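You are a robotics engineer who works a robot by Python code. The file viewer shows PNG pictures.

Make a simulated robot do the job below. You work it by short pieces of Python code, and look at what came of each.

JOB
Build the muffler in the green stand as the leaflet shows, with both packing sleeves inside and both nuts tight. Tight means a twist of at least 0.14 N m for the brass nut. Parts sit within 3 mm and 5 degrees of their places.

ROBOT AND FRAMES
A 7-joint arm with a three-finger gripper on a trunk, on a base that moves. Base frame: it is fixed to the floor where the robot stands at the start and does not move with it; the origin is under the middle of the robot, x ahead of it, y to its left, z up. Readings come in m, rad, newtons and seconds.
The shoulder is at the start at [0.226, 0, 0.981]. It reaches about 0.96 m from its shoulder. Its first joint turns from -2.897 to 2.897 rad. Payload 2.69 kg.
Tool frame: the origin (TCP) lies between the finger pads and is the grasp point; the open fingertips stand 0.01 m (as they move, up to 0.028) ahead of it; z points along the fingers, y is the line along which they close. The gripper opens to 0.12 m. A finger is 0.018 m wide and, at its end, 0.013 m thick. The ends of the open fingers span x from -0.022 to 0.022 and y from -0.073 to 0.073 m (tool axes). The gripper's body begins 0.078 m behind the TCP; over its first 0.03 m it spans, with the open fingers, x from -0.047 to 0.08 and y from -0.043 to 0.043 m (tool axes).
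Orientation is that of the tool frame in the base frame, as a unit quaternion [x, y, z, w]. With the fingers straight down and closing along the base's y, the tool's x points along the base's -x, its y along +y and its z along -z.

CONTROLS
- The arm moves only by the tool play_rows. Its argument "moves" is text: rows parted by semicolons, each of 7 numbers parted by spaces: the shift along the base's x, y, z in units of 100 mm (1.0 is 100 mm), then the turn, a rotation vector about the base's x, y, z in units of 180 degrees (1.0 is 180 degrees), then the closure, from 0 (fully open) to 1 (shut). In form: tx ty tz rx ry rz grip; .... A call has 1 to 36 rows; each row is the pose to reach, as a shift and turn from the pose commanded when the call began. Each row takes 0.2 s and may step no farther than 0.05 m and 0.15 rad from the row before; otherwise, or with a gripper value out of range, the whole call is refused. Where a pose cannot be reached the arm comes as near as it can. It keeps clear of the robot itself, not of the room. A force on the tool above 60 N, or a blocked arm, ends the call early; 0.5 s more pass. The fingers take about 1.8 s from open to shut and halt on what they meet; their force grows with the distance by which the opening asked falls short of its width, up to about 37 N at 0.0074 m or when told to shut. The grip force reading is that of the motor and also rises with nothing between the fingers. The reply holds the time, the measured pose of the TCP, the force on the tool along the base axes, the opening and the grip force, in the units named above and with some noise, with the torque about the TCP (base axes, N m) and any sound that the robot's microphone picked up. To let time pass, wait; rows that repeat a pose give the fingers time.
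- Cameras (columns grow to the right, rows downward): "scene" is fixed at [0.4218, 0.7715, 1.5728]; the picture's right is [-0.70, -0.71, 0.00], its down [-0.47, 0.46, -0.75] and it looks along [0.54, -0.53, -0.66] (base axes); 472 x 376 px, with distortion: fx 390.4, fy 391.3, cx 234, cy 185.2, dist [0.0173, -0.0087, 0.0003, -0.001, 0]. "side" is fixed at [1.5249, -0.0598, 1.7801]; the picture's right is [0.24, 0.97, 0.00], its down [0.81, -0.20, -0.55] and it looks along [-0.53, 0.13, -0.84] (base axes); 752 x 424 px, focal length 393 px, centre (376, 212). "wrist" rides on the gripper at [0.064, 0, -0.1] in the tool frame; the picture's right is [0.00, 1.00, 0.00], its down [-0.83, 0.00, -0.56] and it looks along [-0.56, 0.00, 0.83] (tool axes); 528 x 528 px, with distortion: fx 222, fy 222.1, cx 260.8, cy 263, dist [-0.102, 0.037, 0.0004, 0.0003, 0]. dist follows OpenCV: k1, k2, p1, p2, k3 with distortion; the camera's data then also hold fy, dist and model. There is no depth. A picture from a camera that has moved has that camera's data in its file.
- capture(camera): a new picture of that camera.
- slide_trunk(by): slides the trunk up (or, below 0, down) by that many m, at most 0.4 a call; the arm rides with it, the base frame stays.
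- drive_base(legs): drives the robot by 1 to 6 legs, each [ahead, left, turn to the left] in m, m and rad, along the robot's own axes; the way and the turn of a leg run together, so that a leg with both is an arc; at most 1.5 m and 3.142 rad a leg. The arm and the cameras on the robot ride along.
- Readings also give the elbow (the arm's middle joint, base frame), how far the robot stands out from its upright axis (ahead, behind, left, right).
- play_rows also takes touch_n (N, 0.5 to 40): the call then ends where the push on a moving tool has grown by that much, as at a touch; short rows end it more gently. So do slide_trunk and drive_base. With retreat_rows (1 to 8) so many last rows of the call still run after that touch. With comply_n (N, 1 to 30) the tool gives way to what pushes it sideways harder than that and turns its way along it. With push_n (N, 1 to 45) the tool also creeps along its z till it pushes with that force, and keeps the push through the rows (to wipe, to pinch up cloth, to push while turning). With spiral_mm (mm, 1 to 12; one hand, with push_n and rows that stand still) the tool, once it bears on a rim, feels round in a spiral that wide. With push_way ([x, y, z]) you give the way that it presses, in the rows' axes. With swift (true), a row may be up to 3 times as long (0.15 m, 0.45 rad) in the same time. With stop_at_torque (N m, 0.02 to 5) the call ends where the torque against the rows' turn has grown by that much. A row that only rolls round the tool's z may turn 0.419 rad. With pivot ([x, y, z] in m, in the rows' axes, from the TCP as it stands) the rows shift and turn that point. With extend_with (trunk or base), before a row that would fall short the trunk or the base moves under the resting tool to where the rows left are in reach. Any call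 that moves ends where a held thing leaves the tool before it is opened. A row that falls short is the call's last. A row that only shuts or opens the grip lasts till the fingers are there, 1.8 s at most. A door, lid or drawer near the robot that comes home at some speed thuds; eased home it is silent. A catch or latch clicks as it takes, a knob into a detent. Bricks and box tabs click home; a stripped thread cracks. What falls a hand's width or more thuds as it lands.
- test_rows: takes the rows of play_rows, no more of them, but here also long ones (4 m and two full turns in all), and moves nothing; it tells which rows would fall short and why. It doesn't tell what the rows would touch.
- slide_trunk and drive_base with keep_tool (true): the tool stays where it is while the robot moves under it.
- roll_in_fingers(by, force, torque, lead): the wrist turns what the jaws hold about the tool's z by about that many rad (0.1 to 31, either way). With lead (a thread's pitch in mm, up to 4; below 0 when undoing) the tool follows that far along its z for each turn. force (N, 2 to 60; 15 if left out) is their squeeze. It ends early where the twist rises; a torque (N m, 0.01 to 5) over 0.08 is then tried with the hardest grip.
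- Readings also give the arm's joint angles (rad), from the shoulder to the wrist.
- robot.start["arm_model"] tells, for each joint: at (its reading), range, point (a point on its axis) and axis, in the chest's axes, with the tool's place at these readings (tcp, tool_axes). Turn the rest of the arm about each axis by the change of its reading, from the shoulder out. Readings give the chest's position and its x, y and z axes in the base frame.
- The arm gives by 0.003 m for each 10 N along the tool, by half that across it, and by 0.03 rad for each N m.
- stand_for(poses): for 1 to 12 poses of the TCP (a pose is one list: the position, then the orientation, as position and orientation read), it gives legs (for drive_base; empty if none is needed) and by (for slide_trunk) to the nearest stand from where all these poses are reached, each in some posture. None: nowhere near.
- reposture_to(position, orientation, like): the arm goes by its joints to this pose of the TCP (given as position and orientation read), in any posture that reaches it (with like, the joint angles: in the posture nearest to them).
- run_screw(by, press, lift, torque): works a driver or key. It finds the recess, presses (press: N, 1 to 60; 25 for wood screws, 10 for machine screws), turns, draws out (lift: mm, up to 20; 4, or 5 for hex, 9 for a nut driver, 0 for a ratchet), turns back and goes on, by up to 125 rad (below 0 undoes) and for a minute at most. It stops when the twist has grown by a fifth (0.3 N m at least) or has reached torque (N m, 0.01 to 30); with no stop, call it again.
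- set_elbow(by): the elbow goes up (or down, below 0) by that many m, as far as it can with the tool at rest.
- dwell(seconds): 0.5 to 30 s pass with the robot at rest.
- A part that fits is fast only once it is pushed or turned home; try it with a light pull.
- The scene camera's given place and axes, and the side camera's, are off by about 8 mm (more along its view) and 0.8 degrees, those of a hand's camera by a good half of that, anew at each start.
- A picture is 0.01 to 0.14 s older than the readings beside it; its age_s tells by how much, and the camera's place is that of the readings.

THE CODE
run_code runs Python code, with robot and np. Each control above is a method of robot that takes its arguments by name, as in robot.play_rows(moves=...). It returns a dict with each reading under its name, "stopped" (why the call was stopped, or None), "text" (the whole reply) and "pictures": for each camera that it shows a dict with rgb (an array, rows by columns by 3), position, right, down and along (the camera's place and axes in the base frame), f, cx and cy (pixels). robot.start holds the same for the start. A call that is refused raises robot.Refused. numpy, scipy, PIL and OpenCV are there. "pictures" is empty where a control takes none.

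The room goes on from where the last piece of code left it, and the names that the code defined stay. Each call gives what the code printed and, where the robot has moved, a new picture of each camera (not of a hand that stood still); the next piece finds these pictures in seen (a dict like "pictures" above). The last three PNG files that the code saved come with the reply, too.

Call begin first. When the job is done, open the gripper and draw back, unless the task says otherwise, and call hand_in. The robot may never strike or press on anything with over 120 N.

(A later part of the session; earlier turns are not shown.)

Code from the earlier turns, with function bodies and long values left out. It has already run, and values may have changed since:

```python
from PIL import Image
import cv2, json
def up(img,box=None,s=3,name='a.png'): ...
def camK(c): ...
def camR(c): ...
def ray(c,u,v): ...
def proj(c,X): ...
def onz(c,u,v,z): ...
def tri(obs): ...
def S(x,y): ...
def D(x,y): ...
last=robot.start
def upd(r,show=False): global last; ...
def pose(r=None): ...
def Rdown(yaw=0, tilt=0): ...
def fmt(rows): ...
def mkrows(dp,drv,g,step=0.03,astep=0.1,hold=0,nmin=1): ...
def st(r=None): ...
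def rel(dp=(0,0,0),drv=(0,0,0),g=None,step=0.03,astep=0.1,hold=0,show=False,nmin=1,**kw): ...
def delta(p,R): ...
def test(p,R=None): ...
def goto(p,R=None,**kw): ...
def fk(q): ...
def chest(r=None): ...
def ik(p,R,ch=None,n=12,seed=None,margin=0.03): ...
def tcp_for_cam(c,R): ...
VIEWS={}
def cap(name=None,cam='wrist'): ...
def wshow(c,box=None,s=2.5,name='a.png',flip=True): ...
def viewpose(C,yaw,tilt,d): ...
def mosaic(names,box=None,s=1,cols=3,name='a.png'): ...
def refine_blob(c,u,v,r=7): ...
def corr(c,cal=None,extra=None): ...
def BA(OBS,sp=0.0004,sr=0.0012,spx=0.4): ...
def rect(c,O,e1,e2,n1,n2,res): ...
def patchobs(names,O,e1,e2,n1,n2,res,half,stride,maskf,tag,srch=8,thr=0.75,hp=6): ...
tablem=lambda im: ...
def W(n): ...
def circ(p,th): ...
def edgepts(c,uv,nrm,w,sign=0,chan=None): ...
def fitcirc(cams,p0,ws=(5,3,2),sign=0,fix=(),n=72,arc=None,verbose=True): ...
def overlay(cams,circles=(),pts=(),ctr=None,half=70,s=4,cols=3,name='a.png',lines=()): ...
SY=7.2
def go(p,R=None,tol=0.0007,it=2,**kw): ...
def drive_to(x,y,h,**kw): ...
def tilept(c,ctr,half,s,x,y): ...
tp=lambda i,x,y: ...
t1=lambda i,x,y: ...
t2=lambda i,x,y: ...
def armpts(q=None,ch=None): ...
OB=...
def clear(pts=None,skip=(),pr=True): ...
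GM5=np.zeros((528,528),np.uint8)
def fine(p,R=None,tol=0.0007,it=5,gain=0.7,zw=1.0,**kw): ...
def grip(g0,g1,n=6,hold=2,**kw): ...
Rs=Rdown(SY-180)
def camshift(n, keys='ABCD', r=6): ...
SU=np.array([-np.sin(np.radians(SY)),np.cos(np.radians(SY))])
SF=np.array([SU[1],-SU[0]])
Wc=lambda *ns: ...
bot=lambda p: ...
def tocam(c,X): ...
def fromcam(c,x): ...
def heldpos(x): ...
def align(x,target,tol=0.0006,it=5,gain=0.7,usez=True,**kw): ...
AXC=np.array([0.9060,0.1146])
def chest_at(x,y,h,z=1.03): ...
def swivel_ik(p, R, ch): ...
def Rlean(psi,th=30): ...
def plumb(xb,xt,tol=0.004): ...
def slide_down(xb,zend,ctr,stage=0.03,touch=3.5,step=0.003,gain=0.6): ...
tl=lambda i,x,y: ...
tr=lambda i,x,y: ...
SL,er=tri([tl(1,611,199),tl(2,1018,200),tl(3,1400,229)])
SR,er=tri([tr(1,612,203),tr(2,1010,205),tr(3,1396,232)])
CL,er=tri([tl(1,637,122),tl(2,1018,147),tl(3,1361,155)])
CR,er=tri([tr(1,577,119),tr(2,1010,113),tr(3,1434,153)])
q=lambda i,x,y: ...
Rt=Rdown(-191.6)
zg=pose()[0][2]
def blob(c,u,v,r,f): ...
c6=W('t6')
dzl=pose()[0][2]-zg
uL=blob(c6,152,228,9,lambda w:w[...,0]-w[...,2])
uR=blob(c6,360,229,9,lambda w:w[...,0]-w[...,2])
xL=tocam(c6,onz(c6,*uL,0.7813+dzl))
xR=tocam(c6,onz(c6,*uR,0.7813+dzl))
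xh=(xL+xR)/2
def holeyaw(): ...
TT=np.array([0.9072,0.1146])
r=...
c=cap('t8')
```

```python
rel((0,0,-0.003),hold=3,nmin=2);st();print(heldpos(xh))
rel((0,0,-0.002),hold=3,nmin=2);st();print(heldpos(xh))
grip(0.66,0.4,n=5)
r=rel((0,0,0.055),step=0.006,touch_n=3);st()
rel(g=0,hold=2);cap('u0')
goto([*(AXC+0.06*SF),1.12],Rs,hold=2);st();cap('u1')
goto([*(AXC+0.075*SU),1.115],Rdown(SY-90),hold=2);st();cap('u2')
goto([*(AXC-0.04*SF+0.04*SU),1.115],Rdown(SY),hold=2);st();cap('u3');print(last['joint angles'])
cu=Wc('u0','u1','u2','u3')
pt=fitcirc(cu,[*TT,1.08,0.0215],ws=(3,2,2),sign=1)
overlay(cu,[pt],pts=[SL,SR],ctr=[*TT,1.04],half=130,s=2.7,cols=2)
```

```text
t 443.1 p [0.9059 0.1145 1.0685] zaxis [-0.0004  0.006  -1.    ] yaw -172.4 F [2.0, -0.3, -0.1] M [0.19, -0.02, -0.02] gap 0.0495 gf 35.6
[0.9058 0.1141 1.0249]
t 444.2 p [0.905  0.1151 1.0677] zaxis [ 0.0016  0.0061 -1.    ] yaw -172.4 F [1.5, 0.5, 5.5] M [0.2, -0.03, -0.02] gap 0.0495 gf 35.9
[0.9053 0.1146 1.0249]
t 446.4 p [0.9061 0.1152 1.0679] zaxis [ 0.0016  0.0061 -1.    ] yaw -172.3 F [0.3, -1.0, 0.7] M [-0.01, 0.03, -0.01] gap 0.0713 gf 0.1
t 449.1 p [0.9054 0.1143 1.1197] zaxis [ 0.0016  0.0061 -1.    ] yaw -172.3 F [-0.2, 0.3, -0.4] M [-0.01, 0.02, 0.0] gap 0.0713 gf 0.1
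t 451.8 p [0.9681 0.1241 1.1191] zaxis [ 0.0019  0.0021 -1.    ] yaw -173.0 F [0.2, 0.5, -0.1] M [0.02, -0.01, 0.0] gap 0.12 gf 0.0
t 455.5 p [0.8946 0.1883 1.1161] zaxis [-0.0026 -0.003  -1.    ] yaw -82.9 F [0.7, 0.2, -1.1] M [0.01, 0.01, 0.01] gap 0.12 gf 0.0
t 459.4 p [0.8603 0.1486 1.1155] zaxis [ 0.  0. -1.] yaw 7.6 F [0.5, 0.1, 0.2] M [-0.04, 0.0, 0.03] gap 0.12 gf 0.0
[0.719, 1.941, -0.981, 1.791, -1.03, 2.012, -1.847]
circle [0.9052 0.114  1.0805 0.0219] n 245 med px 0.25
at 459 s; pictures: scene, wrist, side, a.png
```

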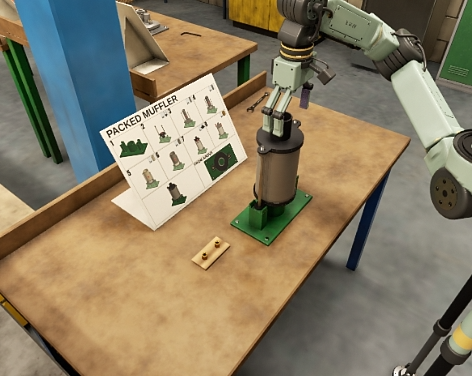

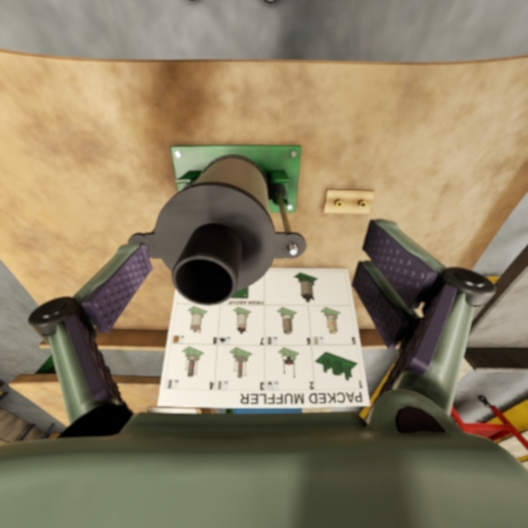

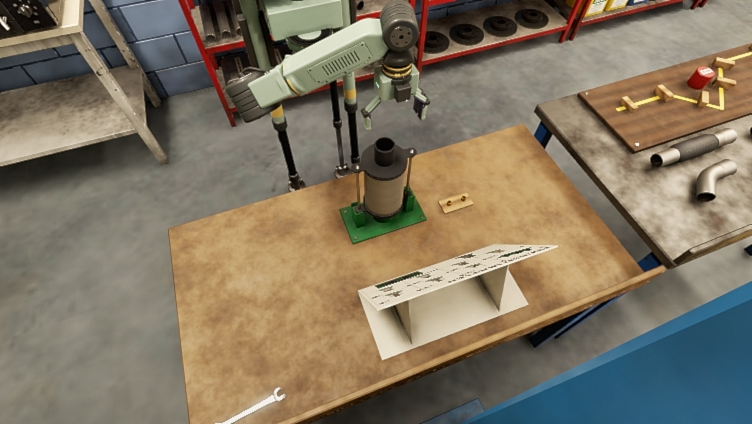

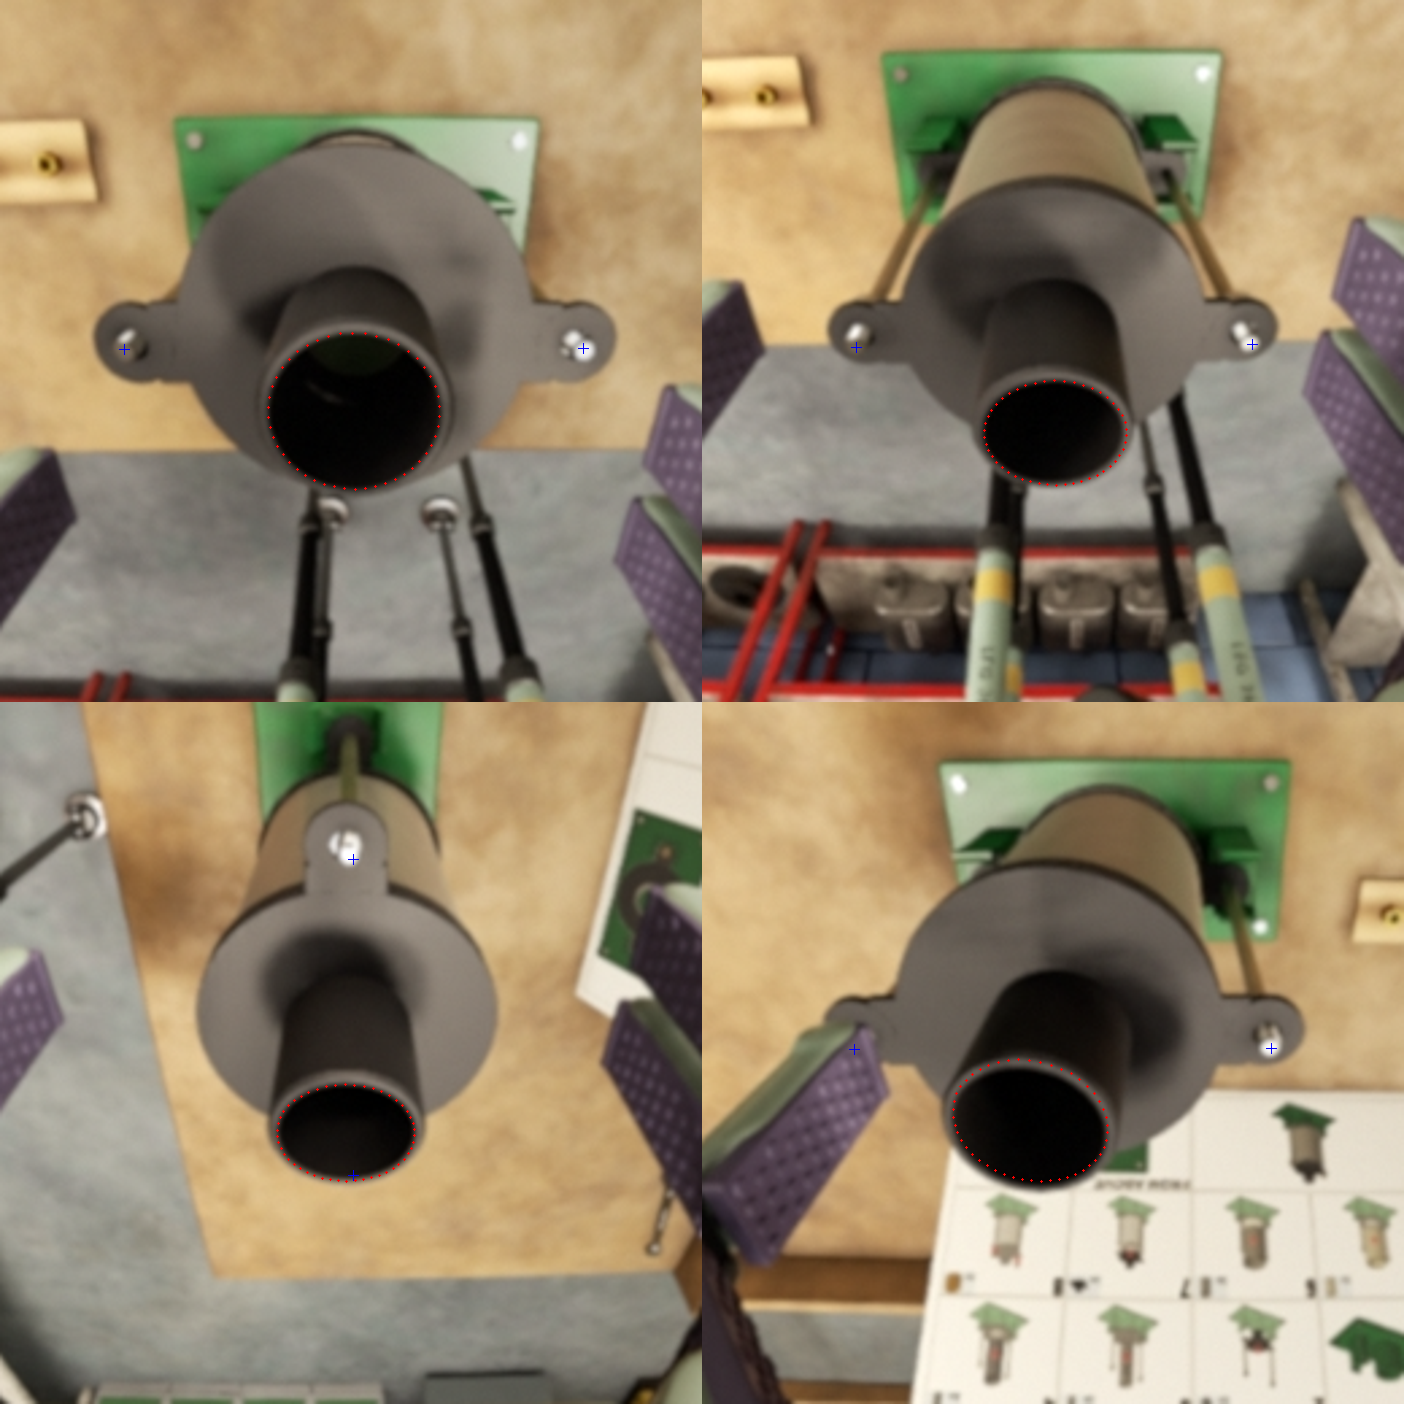

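```python
OB['muff']=(*AXC,0.061,1.03);OB['pipe']=(*AXC,0.026,1.082)
goto([0.93,0.22,1.12],Rdown(-40));goto([1.0,0.05+0.2,1.12],Rdown(-80));st();clear()
test([0.99,0.0,1.12],Rdown(-80))
drive_to(0.24,0.42,0.12);st();clear()
```

```text
t 463.4 p [0.9983 0.249  1.1197] zaxis [ 0.0018 -0.0041 -1.    ] yaw -79.6 F [0.6, -0.8, 0.4] M [0.0, -0.05, -0.04] gap 0.12 gf 0.0
  elbow [ 0.8033 -0.0255  1.2238] axis distance [('fore-pipe', np.float64(0.186)), ('upper-pipe', np.float64(0.205))]
every row is in reach
base [0.2418, 0.4078, 0.129] [0.835, 0.306, 0.306, 0.306]
t 467.5 p [0.9608 0.6935 1.1204] zaxis [ 0.0031 -0.0026 -1.    ] yaw -79.4 F [0.4, -0.1, -0.6] M [0.02, -0.04, -0.03] gap 0.12 gf 0.0
  elbow [0.7692 0.4157 1.2247] axis distance [('upper-rodL', np.float64(0.315)), ('fore-rodL', np.float64(0.315))]
at 468 s; pictures: scene, wrist, side
```

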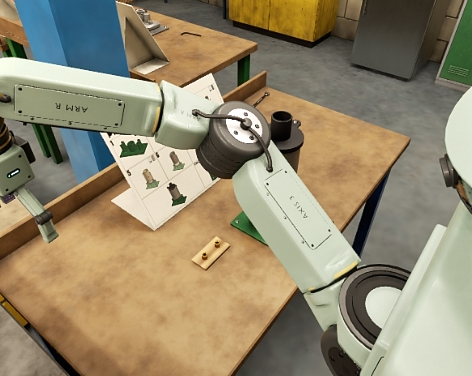

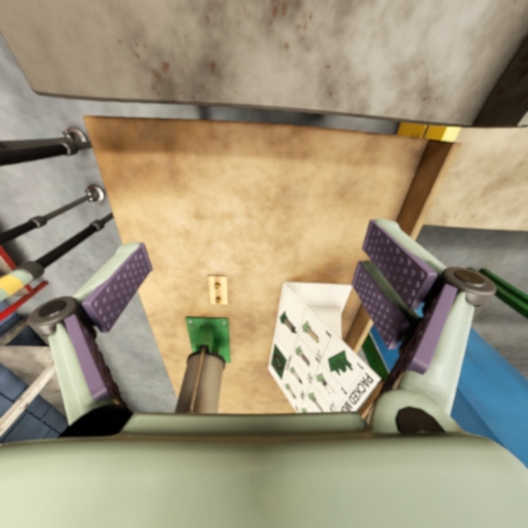

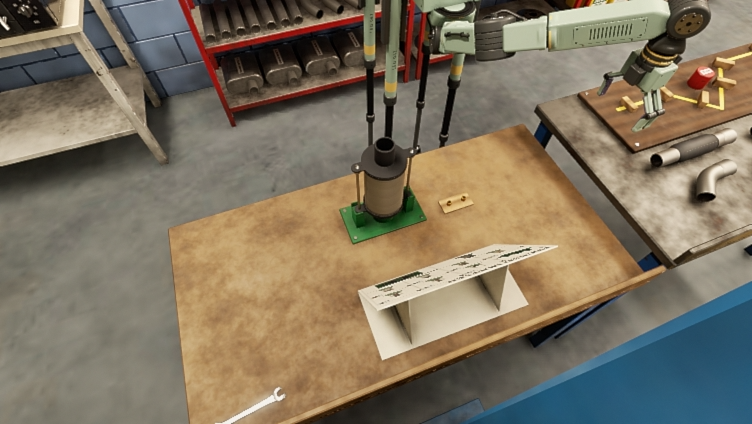

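```python
NB=np.array([0.915,0.345])
goto([0.92,0.42,0.98],Rdown(-83));st();clear()
goto([0.912,0.37,0.88],Rdown(-83));st()
if clear()<0.13: raise SystemExit
goto([0.914,0.35,0.815],Rdown(-83),step=0.015,hold=2);st();clear();cap('n0')
goto([0.915,0.35,0.815],Rdown(-173),hold=2);st();clear();cap('n1')
goto([0.915,0.35,0.815],Rdown(-83));goto([0.912,0.35,0.815],Rdown(0),hold=2);st();clear();cap('n2');print(last['joint angles'])
cn=Wc('n0','n1','n2')
overlay(cn,[],ctr=[*NB,0.778],half=65,s=4,cols=3)
```

```text
t 470.2 p [0.9201 0.4185 0.9781] zaxis [-0.0015  0.0013 -1.    ] yaw -83.0 F [0.2, 0.2, 0.0] M [0.03, 0.02, 0.02] gap 0.12 gf 0.1
  elbow [0.6706 0.1658 1.149 ] axis distance [('fore-rodL', np.float64(0.198)), ('fore-pipe', np.float64(0.199))]
t 471.4 p [0.9135 0.3729 0.8824] zaxis [-0.0028 -0.0002 -1.    ] yaw -83.0 F [0.4, 0.7, -0.2] M [0.02, -0.01, -0.01] gap 0.12 gf 0.1
  elbow [0.6445 0.1326 1.0986] axis distance [('fore-rodL', np.float64(0.14)), ('fore-muff', np.float64(0.149))]
t 472.9 p [0.9141 0.3473 0.8168] zaxis [-0.0027 -0.003  -1.    ] yaw -83.0 F [0.4, 0.1, -0.2] M [0.01, 0.02, 0.01] gap 0.12 gf 0.0
  elbow [0.6323 0.1206 1.0652] axis distance [('fore-rodL', np.float64(0.106)), ('fore-muff', np.float64(0.119))]
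t 476.6 p [0.9147 0.3504 0.8125] zaxis [-0.0014 -0.0101 -0.9999] yaw -173.0 F [-0.2, 0.5, -0.5] M [0.0, 0.01, -0.02] gap 0.12 gf 0.1
  elbow [0.6359 0.125  1.0846] axis distance [('fore-rodL', np.float64(0.11)), ('fore-muff', np.float64(0.123))]
t 483.7 p [0.9112 0.3503 0.8152] zaxis [-0.002  0.    -1.   ] yaw 0.0 F [-0.5, -0.7, -0.8] M [0.0, 0.0, 0.01] gap 0.12 gf 0.0
  elbow [0.6337 0.12   1.0567] axis distance [('fore-rodL', np.float64(0.108)), ('fore-muff', np.float64(0.12))]
[1.307, 1.646, -1.567, 1.97, -1.501, 1.548, -2.349]
at 484 s; pictures: scene, wrist, side, a.png
```

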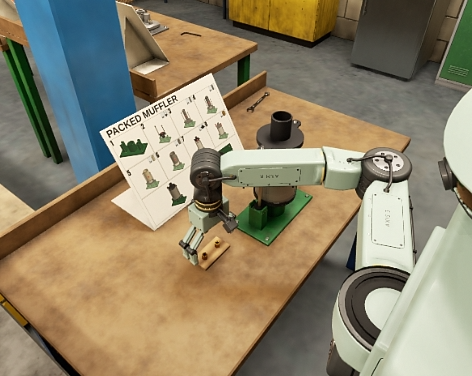

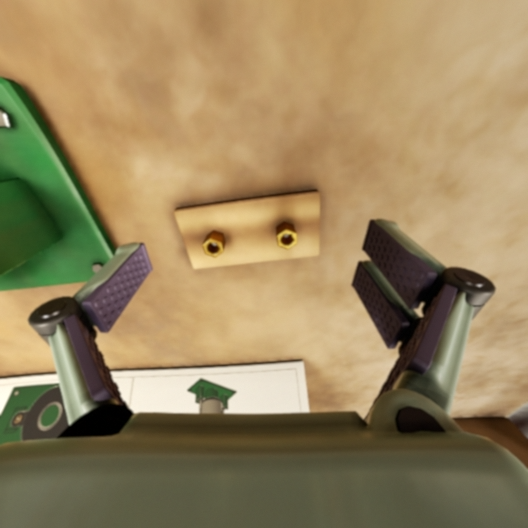

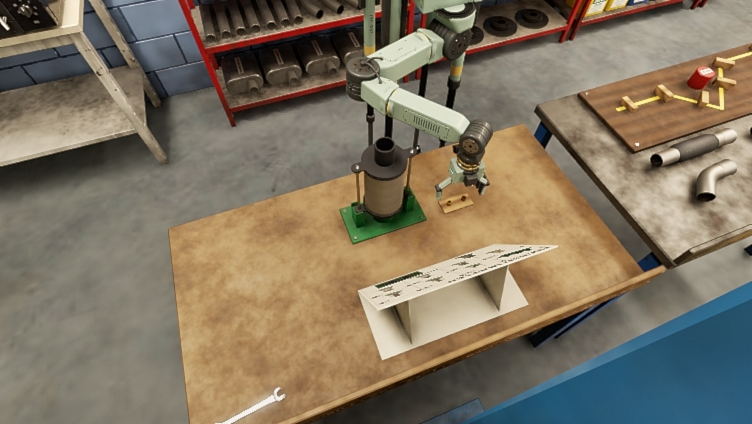

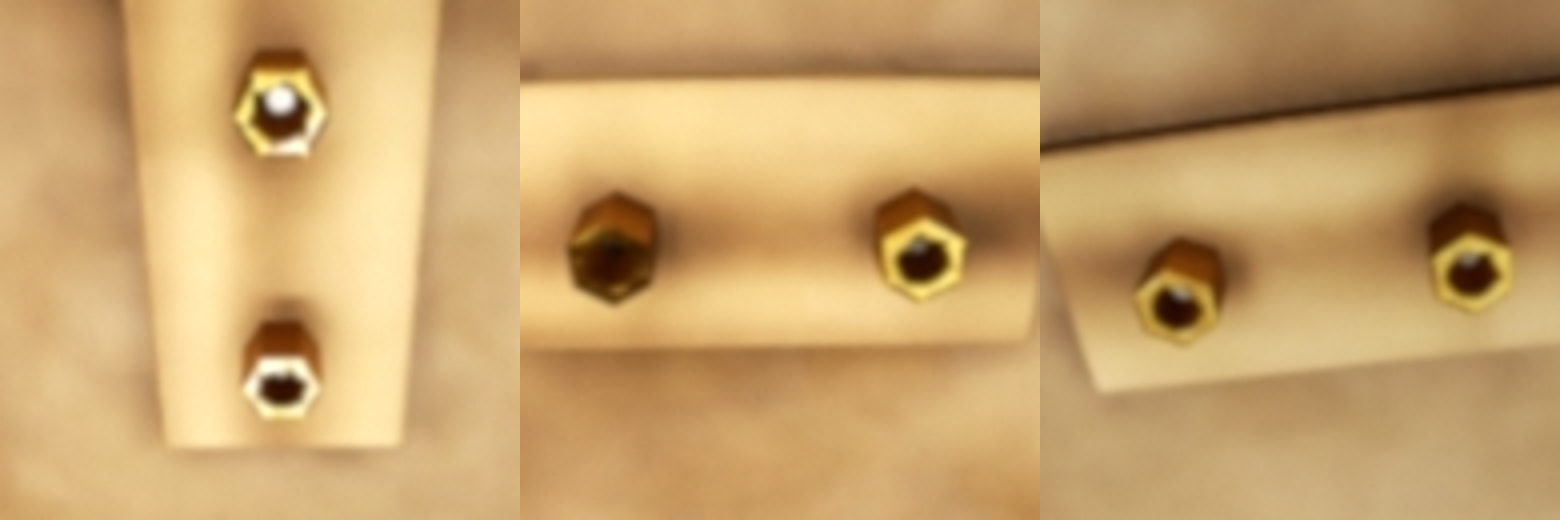

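```python
tn=lambda i,x,y:tilept(cn[i],[*NB,0.778],65,4,x,y)
NA,er=tri([tn(0,281,114),tn(1,612,260),tn(2,1472,271)]);print(NA,er)
NBn,er=tri([tn(0,282,387),tn(1,923,259),tn(2,1179,307)]);print(NBn,er)
def hexl(c,af,a0,z):
    R=af/np.sqrt(3);P=[np.array([c[0]+R*np.cos(np.radians(a0+30+60*k)),c[1]+R*np.sin(np.radians(a0+30+60*k)),z]) for k in range(7)]
    return list(zip(P[:-1],P[1:]))
def ovl2(cams,lines,ctr,half,s,name,cols=3):
    tiles=[]
    for c in cams:
        u,v=proj(c,np.array(ctr))[0];u0,v0=int(u)-half,int(v)-half
        im=np.array(Image.fromarray(np.asarray(c['rgb']).astype(np.uint8)).crop((u0,v0,u0+2*half,v0+2*half)).resize((int(2*half*s),)*2,Image.BICUBIC))
        for a,b in lines:
            q=((proj(c,np.array([a,b]))-[u0,v0]+0.5)*s).astype(int);cv2.line(im,tuple(map(int,q[0])),tuple(map(int,q[1])),(0,120,255),1)
        tiles.append(im)
    Image.fromarray(np.hstack(tiles)).save(name)
ovl2(cn,hexl(NA,0.013,97.2,NA[2])+hexl(NA,0.013,97.2,NA[2]-0.016),NA-[0,0,0.008],22,11,'a.png')
ovl2(cn,hexl(NBn,0.013,97.2,NBn[2])+hexl(NBn,0.013,97.2,NBn[2]-0.016),NBn-[0,0,0.008],22,11,'b.png')
print('board corner',tri([tn(0,168,447),tn(1,1028,341),(cn[2],176,209)]))
```

```text
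[0.9144 0.3728 0.7824] [0.0002765541793233756, 0.00022040940332932962, 0.0004241470181671826]
[0.9206 0.3236 0.7829] [0.0002798111560974929, 0.00040920226466312394, 0.0005616175695090252]
board corner (array([0.8994, 0.2966, 0.7685]), [0.0010020284028692788, 0.0009018494963251288, 0.00186380100048877])
at 484 s; pictures: a.png, b.png
```

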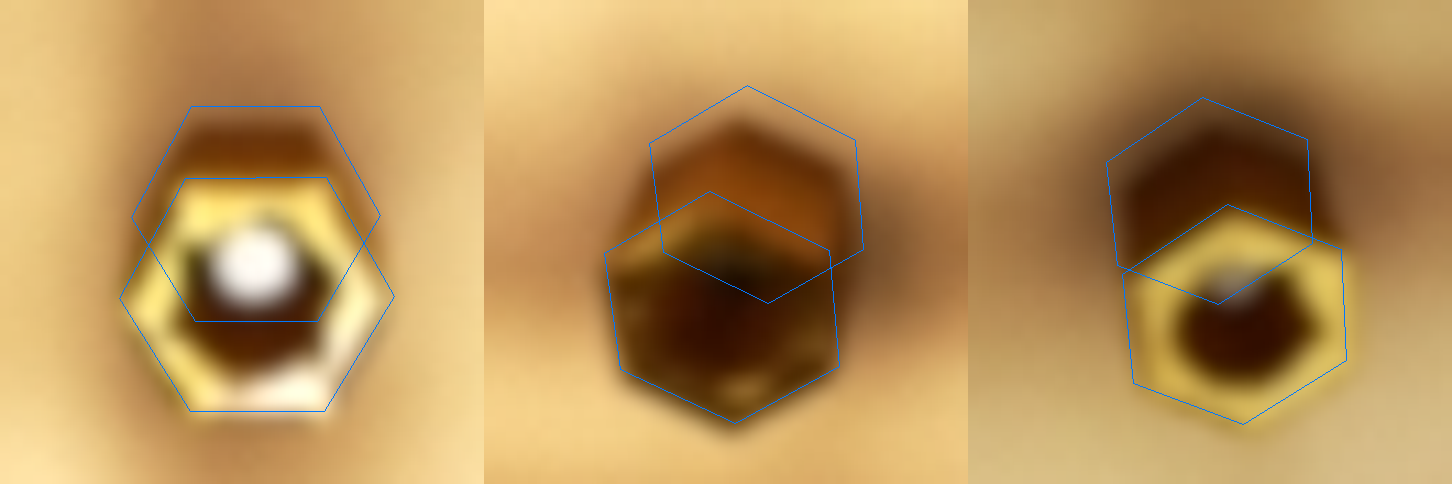

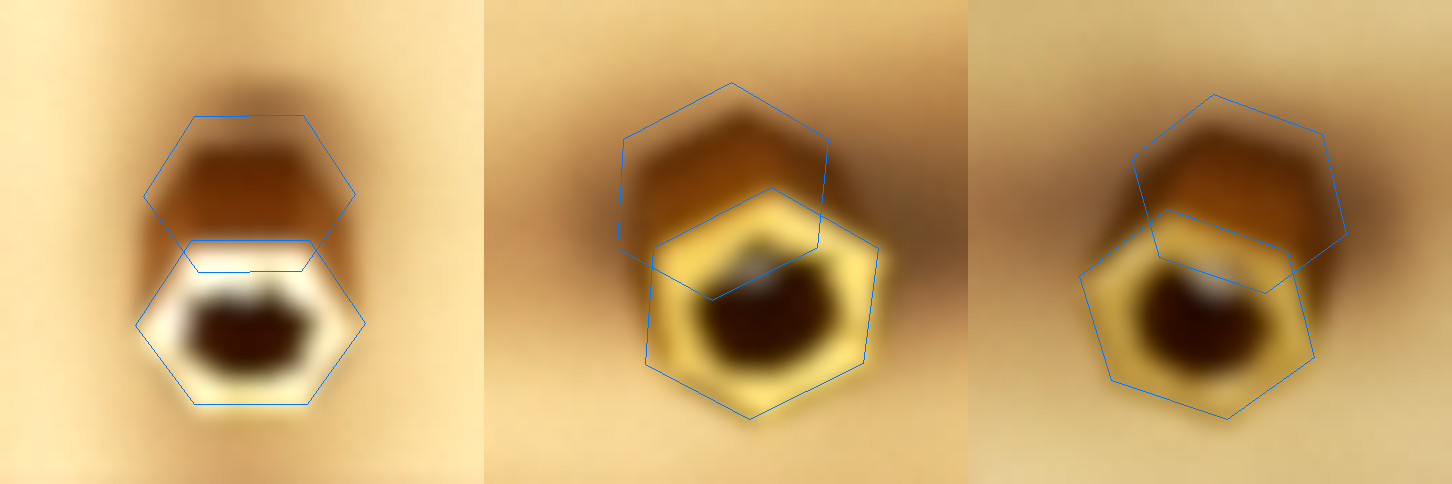

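```python
Rn=Rdown(-52.8)
goto([*NA[:2],0.835],Rn,g=0.78,hold=2);upd(robot.set_elbow(by=0.12));clear()
fine([*NA[:2],0.822],Rn,it=4,gain=0.7);clear()
c=cap('n3');c['gm']=GM5
ovl2(Wc('n3'),hexl(NA,0.013,97.2,NA[2])+hexl(NA,0.013,97.2,NA[2]-0.012),NA,60,8,'a.png')
```

```text
elbow [0.6444 0.1661 1.187 ] axis distance [('fore-rodL', np.float64(0.148)), ('fore-muff', np.float64(0.166))]
t 489.1 p [0.9147 0.3724 0.8222] zaxis [ 0.0036  0.0027 -1.    ] yaw -53.0 F [-0.1, 0.5, 0.0] M [0.0, -0.02, 0.0] gap 0.0266 gf 0.1
  elbow [0.645  0.1549 1.1642] axis distance [('fore-rodL', np.float64(0.136)), ('fore-muff', np.float64(0.153))]
at 489 s; pictures: scene, wrist, side, a.png
```

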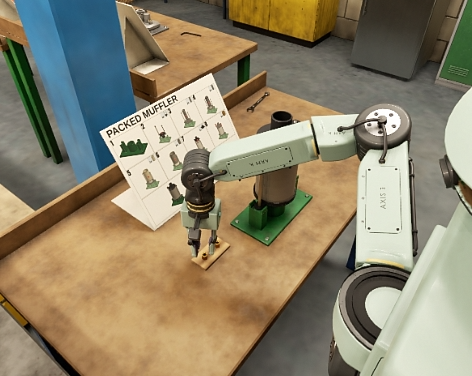

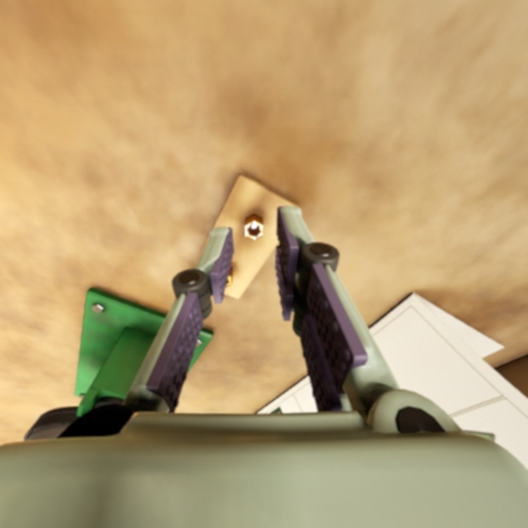

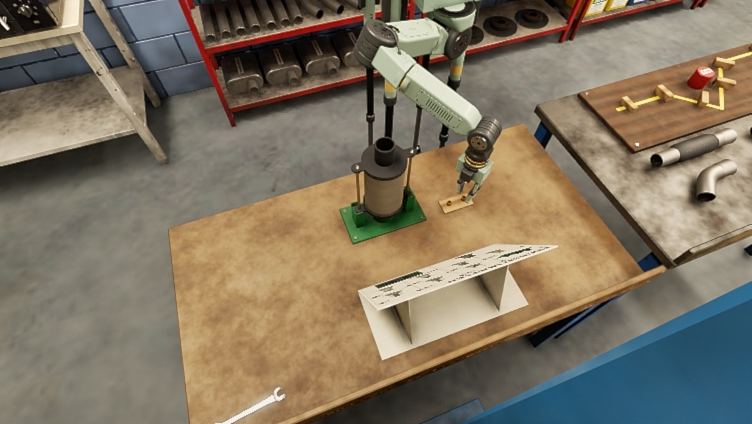

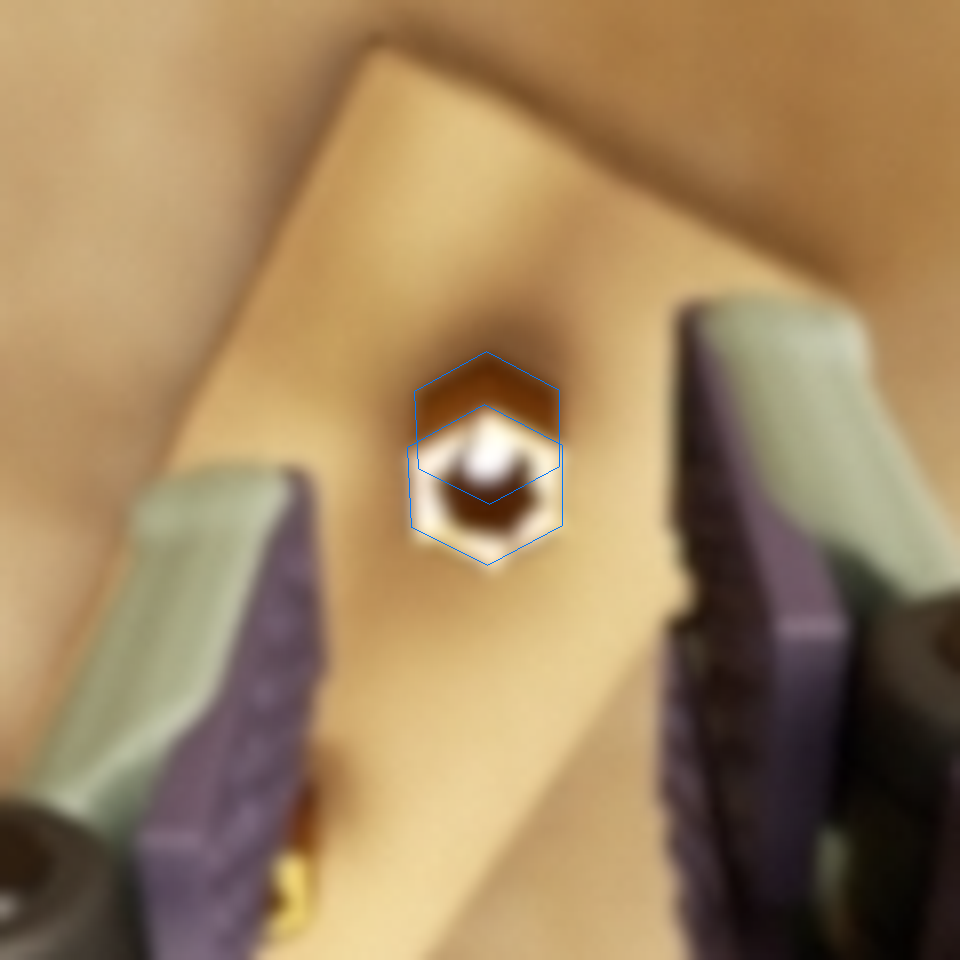

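```python
r=goto([*NA[:2],0.7985],Rn,step=0.003,touch_n=2);st()
fine([*NA[:2],0.7985],Rn,it=5,gain=0.7,tol=0.0006,touch_n=2);clear()
c=cap('n4');c['gm']=GM5
p,R=pose()
ax=[(p+R.apply([0,0,0.0]),p+R.apply([0,0,0.03]))]+[(p+R.apply([-0.009,-0.0133,0.0258]),p+R.apply([0.009,-0.0133,0.0258])),(p+R.apply([0.004,0.0133,0.0258]),p+R.apply([0.022,0.0133,0.0258])),(p+R.apply([-0.004,0.0133,0.0258]),p+R.apply([-0.022,0.0133,0.0258]))]
ovl2(Wc('n4'),hexl(NA,0.013,97.2,NA[2])+ax,NA,50,10,'a.png')
```

```text
t 491.1 p [0.9136 0.3729 0.7984] zaxis [ 0.  0. -1.] yaw -52.6 F [0.6, -0.6, 0.3] M [-0.02, 0.01, -0.01] gap 0.0266 gf 0.1
t 495.3 p [0.9149 0.3722 0.7982] zaxis [ 0.  0. -1.] yaw -52.7 F [0.0, -1.1, 0.2] M [-0.01, 0.02, 0.01] gap 0.0266 gf 0.1
  elbow [0.6517 0.1483 1.1383] axis distance [('fore-rodL', np.float64(0.124)), ('fore-muff', np.float64(0.139))]
at 495 s; pictures: scene, wrist, side, a.png
```

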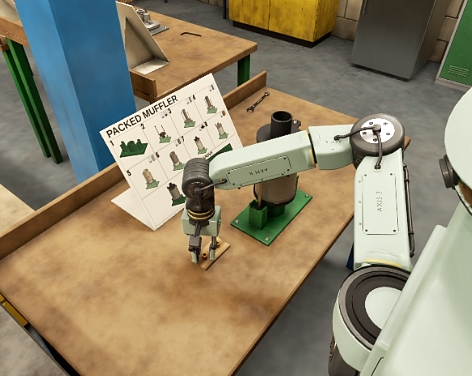

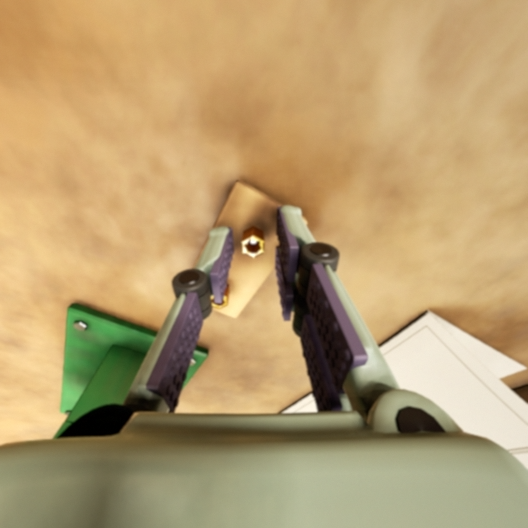

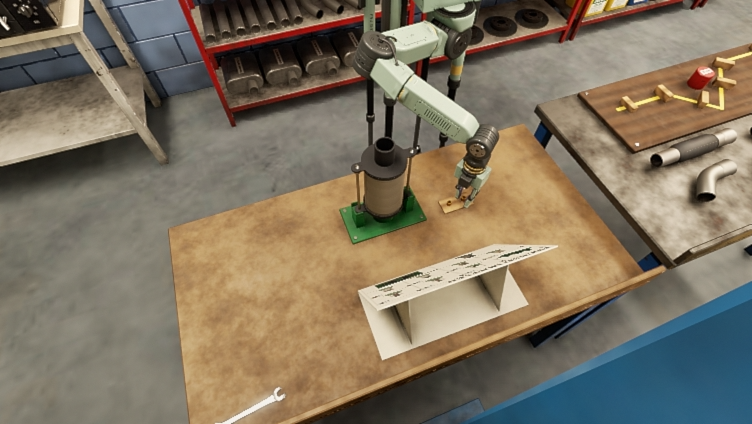

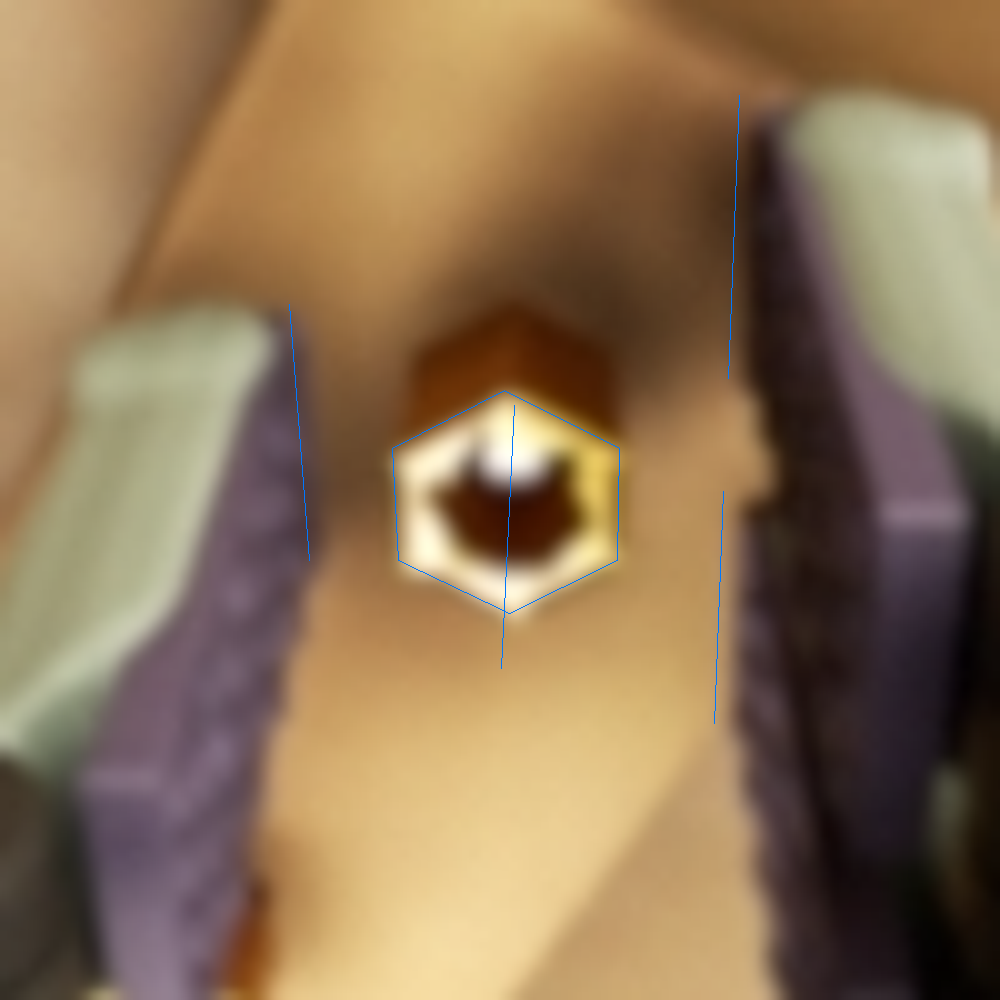

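```python
grip(0.78,0.865,n=2,hold=1);grip(0.865,0.935,n=1,hold=3)
zg=pose()[0][2];c=cap('n5');c['gm']=GM5
rel((0,0,0.02),step=0.003,hold=2);st()
rel((0,0,0.04),step=0.01,hold=2);st()
c=cap('n6');c['gm']=GM5
mosaic(['n5','n6'],box=(214,200,294,290),s=9,cols=2)
```

```text
t 496.5 p [0.9149 0.3722 0.7982] zaxis [-0.0009 -0.0018 -1.    ] yaw -52.7 F [-0.3, -0.5, 0.7] M [0.0, 0.0, 0.02] gap 0.0168 gf 0.0
t 497.9 p [0.9149 0.3722 0.7982] zaxis [ 0.  0. -1.] yaw -52.7 F [-0.3, 0.6, 0.1] M [0.02, -0.02, 0.02] gap 0.0131 gf 18.6
t 499.8 p [0.9155 0.3726 0.8182] zaxis [ 0.  0. -1.] yaw -52.7 F [-0.8, -0.2, 0.2] M [0.0, 0.0, -0.02] gap 0.0131 gf 19.1
t 501.1 p [0.9134 0.3744 0.8582] zaxis [ 0.0018 -0.0009 -1.    ] yaw -52.7 F [0.2, -0.3, -0.3] M [-0.01, 0.01, 0.01] gap 0.0131 gf 19.0
at 501 s; pictures: scene, wrist, side, a.png
```

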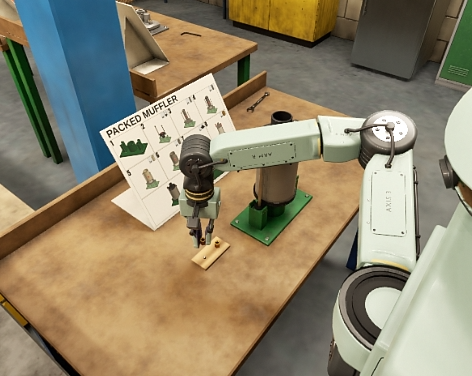

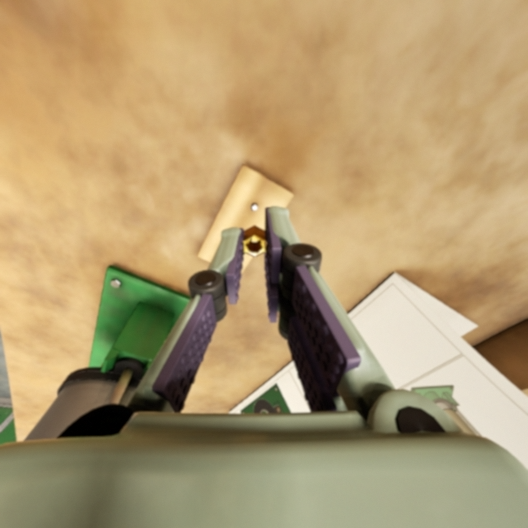

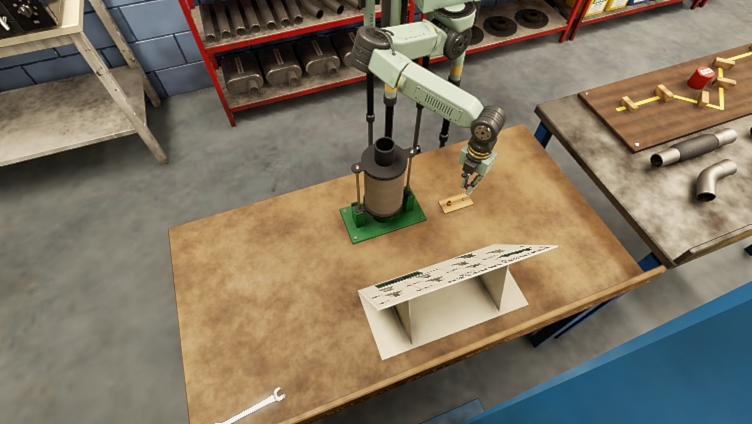

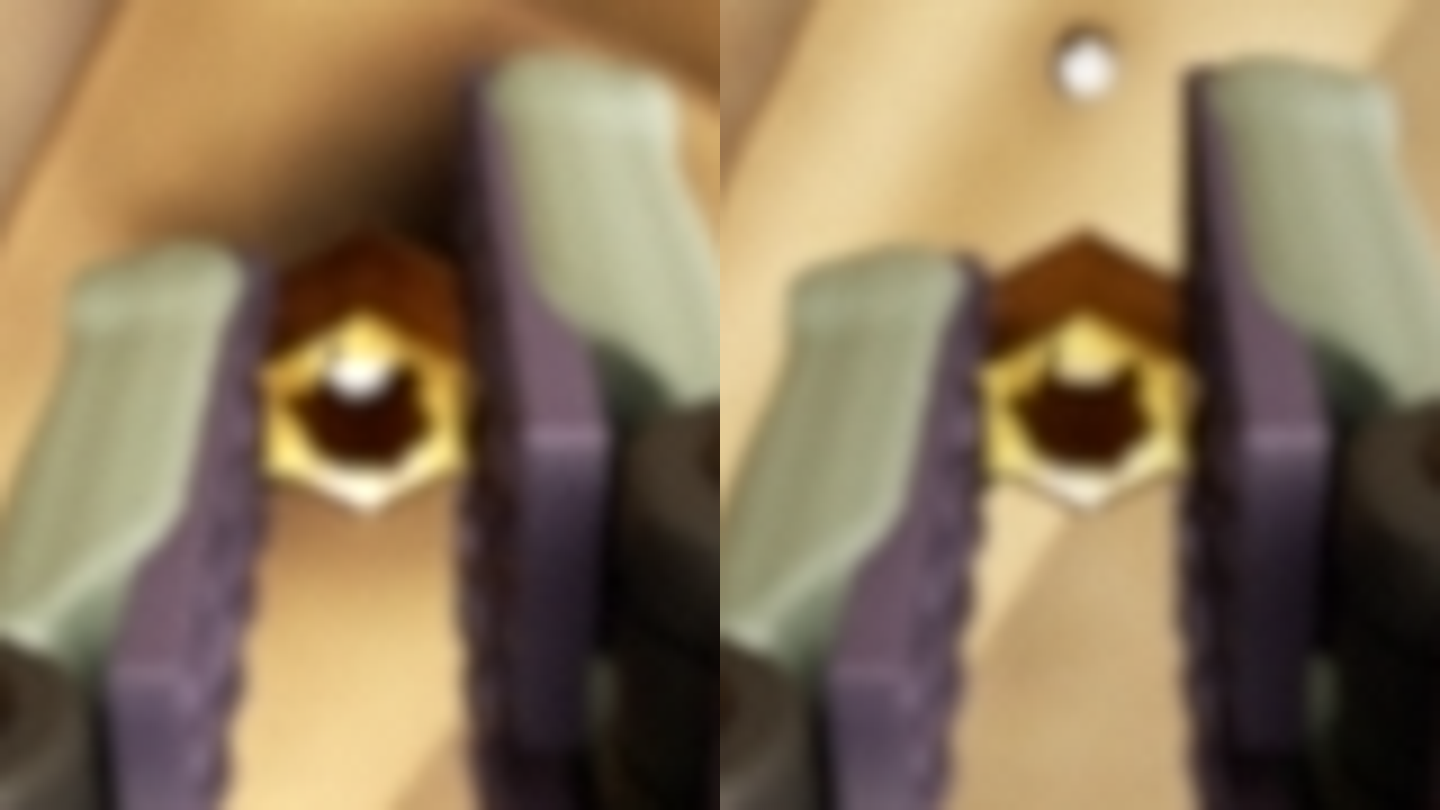

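```python
c6=W('n6');p,R=pose()
ntop=onz(c6,254.2,245.6,p[2]-0.0156);xn=tocam(c6,ntop+R.apply([0,0,0.012]));print(R.inv().apply(ntop-p))
Rn2=Rdown(-15)
goto([0.91,0.36,1.0],Rn,step=0.025);goto([0.905,0.32,1.095],Rn2,step=0.025);st();clear()
goto([*SL[:2],1.092],Rn2,step=0.015,hold=2);st();clear();print(last['joint angles'])
align(xn,[*SL[:2],1.060],it=3)
VIEWS['n7']=VIEWS['tmp'];c=W('n7')
overlay([c],[np.array([*SL,0.0035])],ctr=SL,half=45,s=10)
```

```text
[-0.0004  0.0005  0.0156]
t 504.8 p [0.9083 0.318  1.0973] zaxis [-0.0037  0.0025 -1.    ] yaw -14.9 F [0.3, 0.0, 0.2] M [0.01, 0.03, 0.02] gap 0.0131 gf 19.2
  elbow [0.6258 0.1518 1.1813] axis distance [('fore-pipe', np.float64(0.233)), ('fore-muff', np.float64(0.249))]
t 507.3 p [0.8974 0.1894 1.0898] zaxis [ 0.0062  0.0012 -1.    ] yaw -14.9 F [0.1, 1.2, -0.6] M [0.01, 0.0, -0.01] gap 0.0131 gf 19.1
  elbow [0.5745 0.1249 1.1734] axis distance [('fore-pipe', np.float64(0.218)), ('fore-muff', np.float64(0.248))]
[1.459, 1.941, -1.176, 1.482, -1.21, 1.965, -2.581]
align err [ 0.0011 -0.0002  0.0005] its 3
t 509.3 p [0.899  0.1871 1.0874] zaxis [ 0.0062  0.0012 -1.    ] yaw -14.9 F [-0.2, 0.3, 0.6] M [0.01, 0.01, -0.03] gap 0.0131 gf 18.4
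at 509 s; pictures: scene, wrist, side, a.png
```

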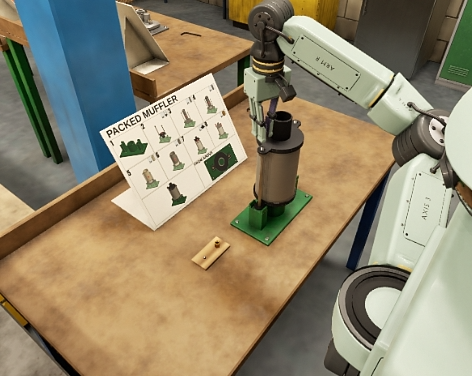

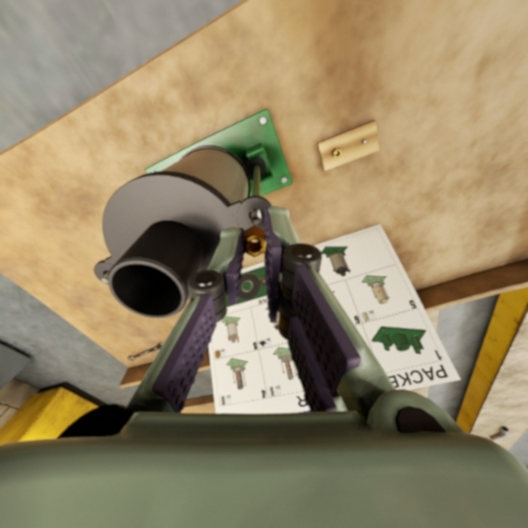

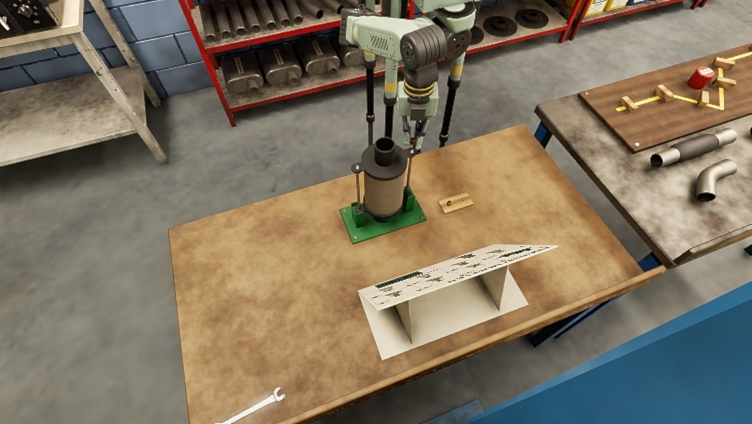

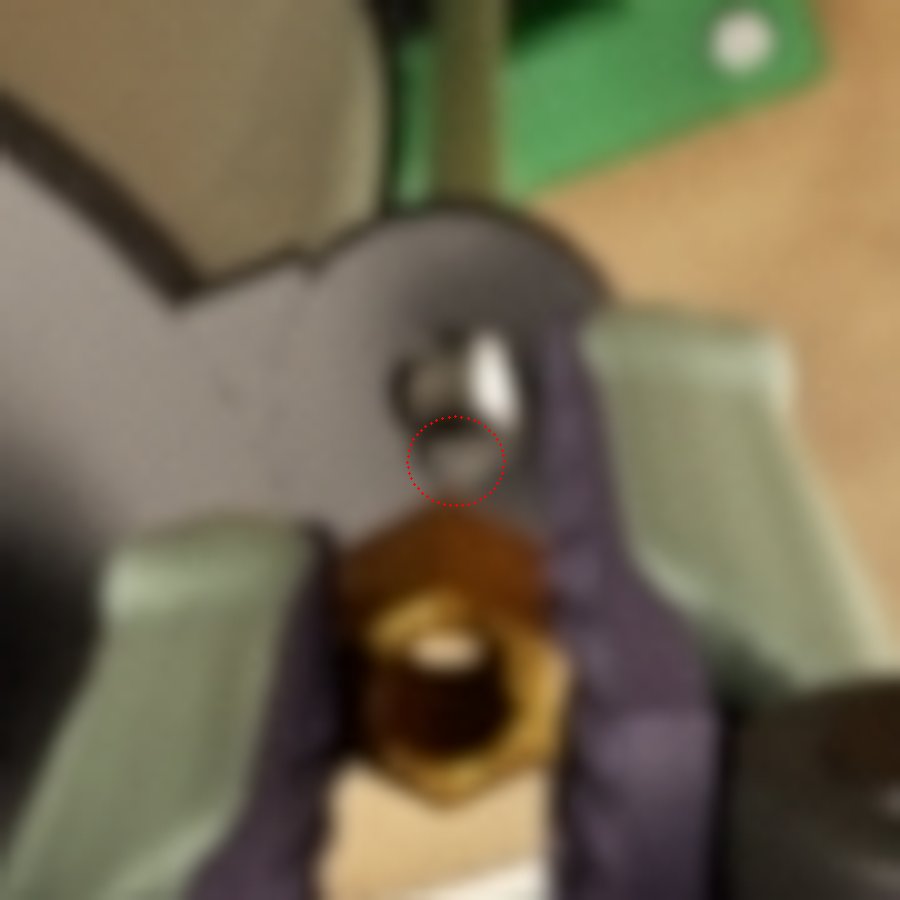

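```python
def studerr(n,S,x,y,half=45,s=10):
    c=W(n);_,u,v=tilept(c,S,half,s,x,y);X=onz(c,u,v,S[2]);e=X-fromcam(c,xn);print('stud',X,'err',e);return e
e=studerr('n7',SL,461,461)
rel((e[0],e[1],-0.008),step=0.004,hold=2);st()
c=cap('n8');c=W('n8');print(fromcam(c,xn))
overlay([c],[np.array([*SL,0.0035])],ctr=SL,half=45,s=10)
r=rel((0,0,-0.025),step=0.0015,touch_n=2.5);st();print(heldpos(xn))
c=cap('n9');wshow(c,(214,200,294,290),10,'b.png',flip=False)
```

```text
stud [0.8982 0.1884 1.0347] err [ 0.0012  0.0002 -0.0247]
t 510.4 p [0.9013 0.1863 1.0786] zaxis [ 0.0062  0.0012 -1.    ] yaw -14.9 F [0.2, 0.0, 0.4] M [0.0, -0.02, -0.02] gap 0.0131 gf 18.9
[0.8983 0.1881 1.0534]
STOPPED: stopped in row 13: the force on the tool changed by as much as was asked; the commanded pose now lies on the row's line, as far along as the tool got
t 513.6 p [0.8993 0.186  1.0636] zaxis [ 0.0062  0.0012 -1.    ] yaw -15.1 F [0.4, -0.6, -0.4] M [-0.01, 0.01, 0.01] gap 0.0131 gf 21.9
[0.8979 0.1863 1.036 ]
at 514 s; pictures: scene, wrist, side, a.png, b.png
```

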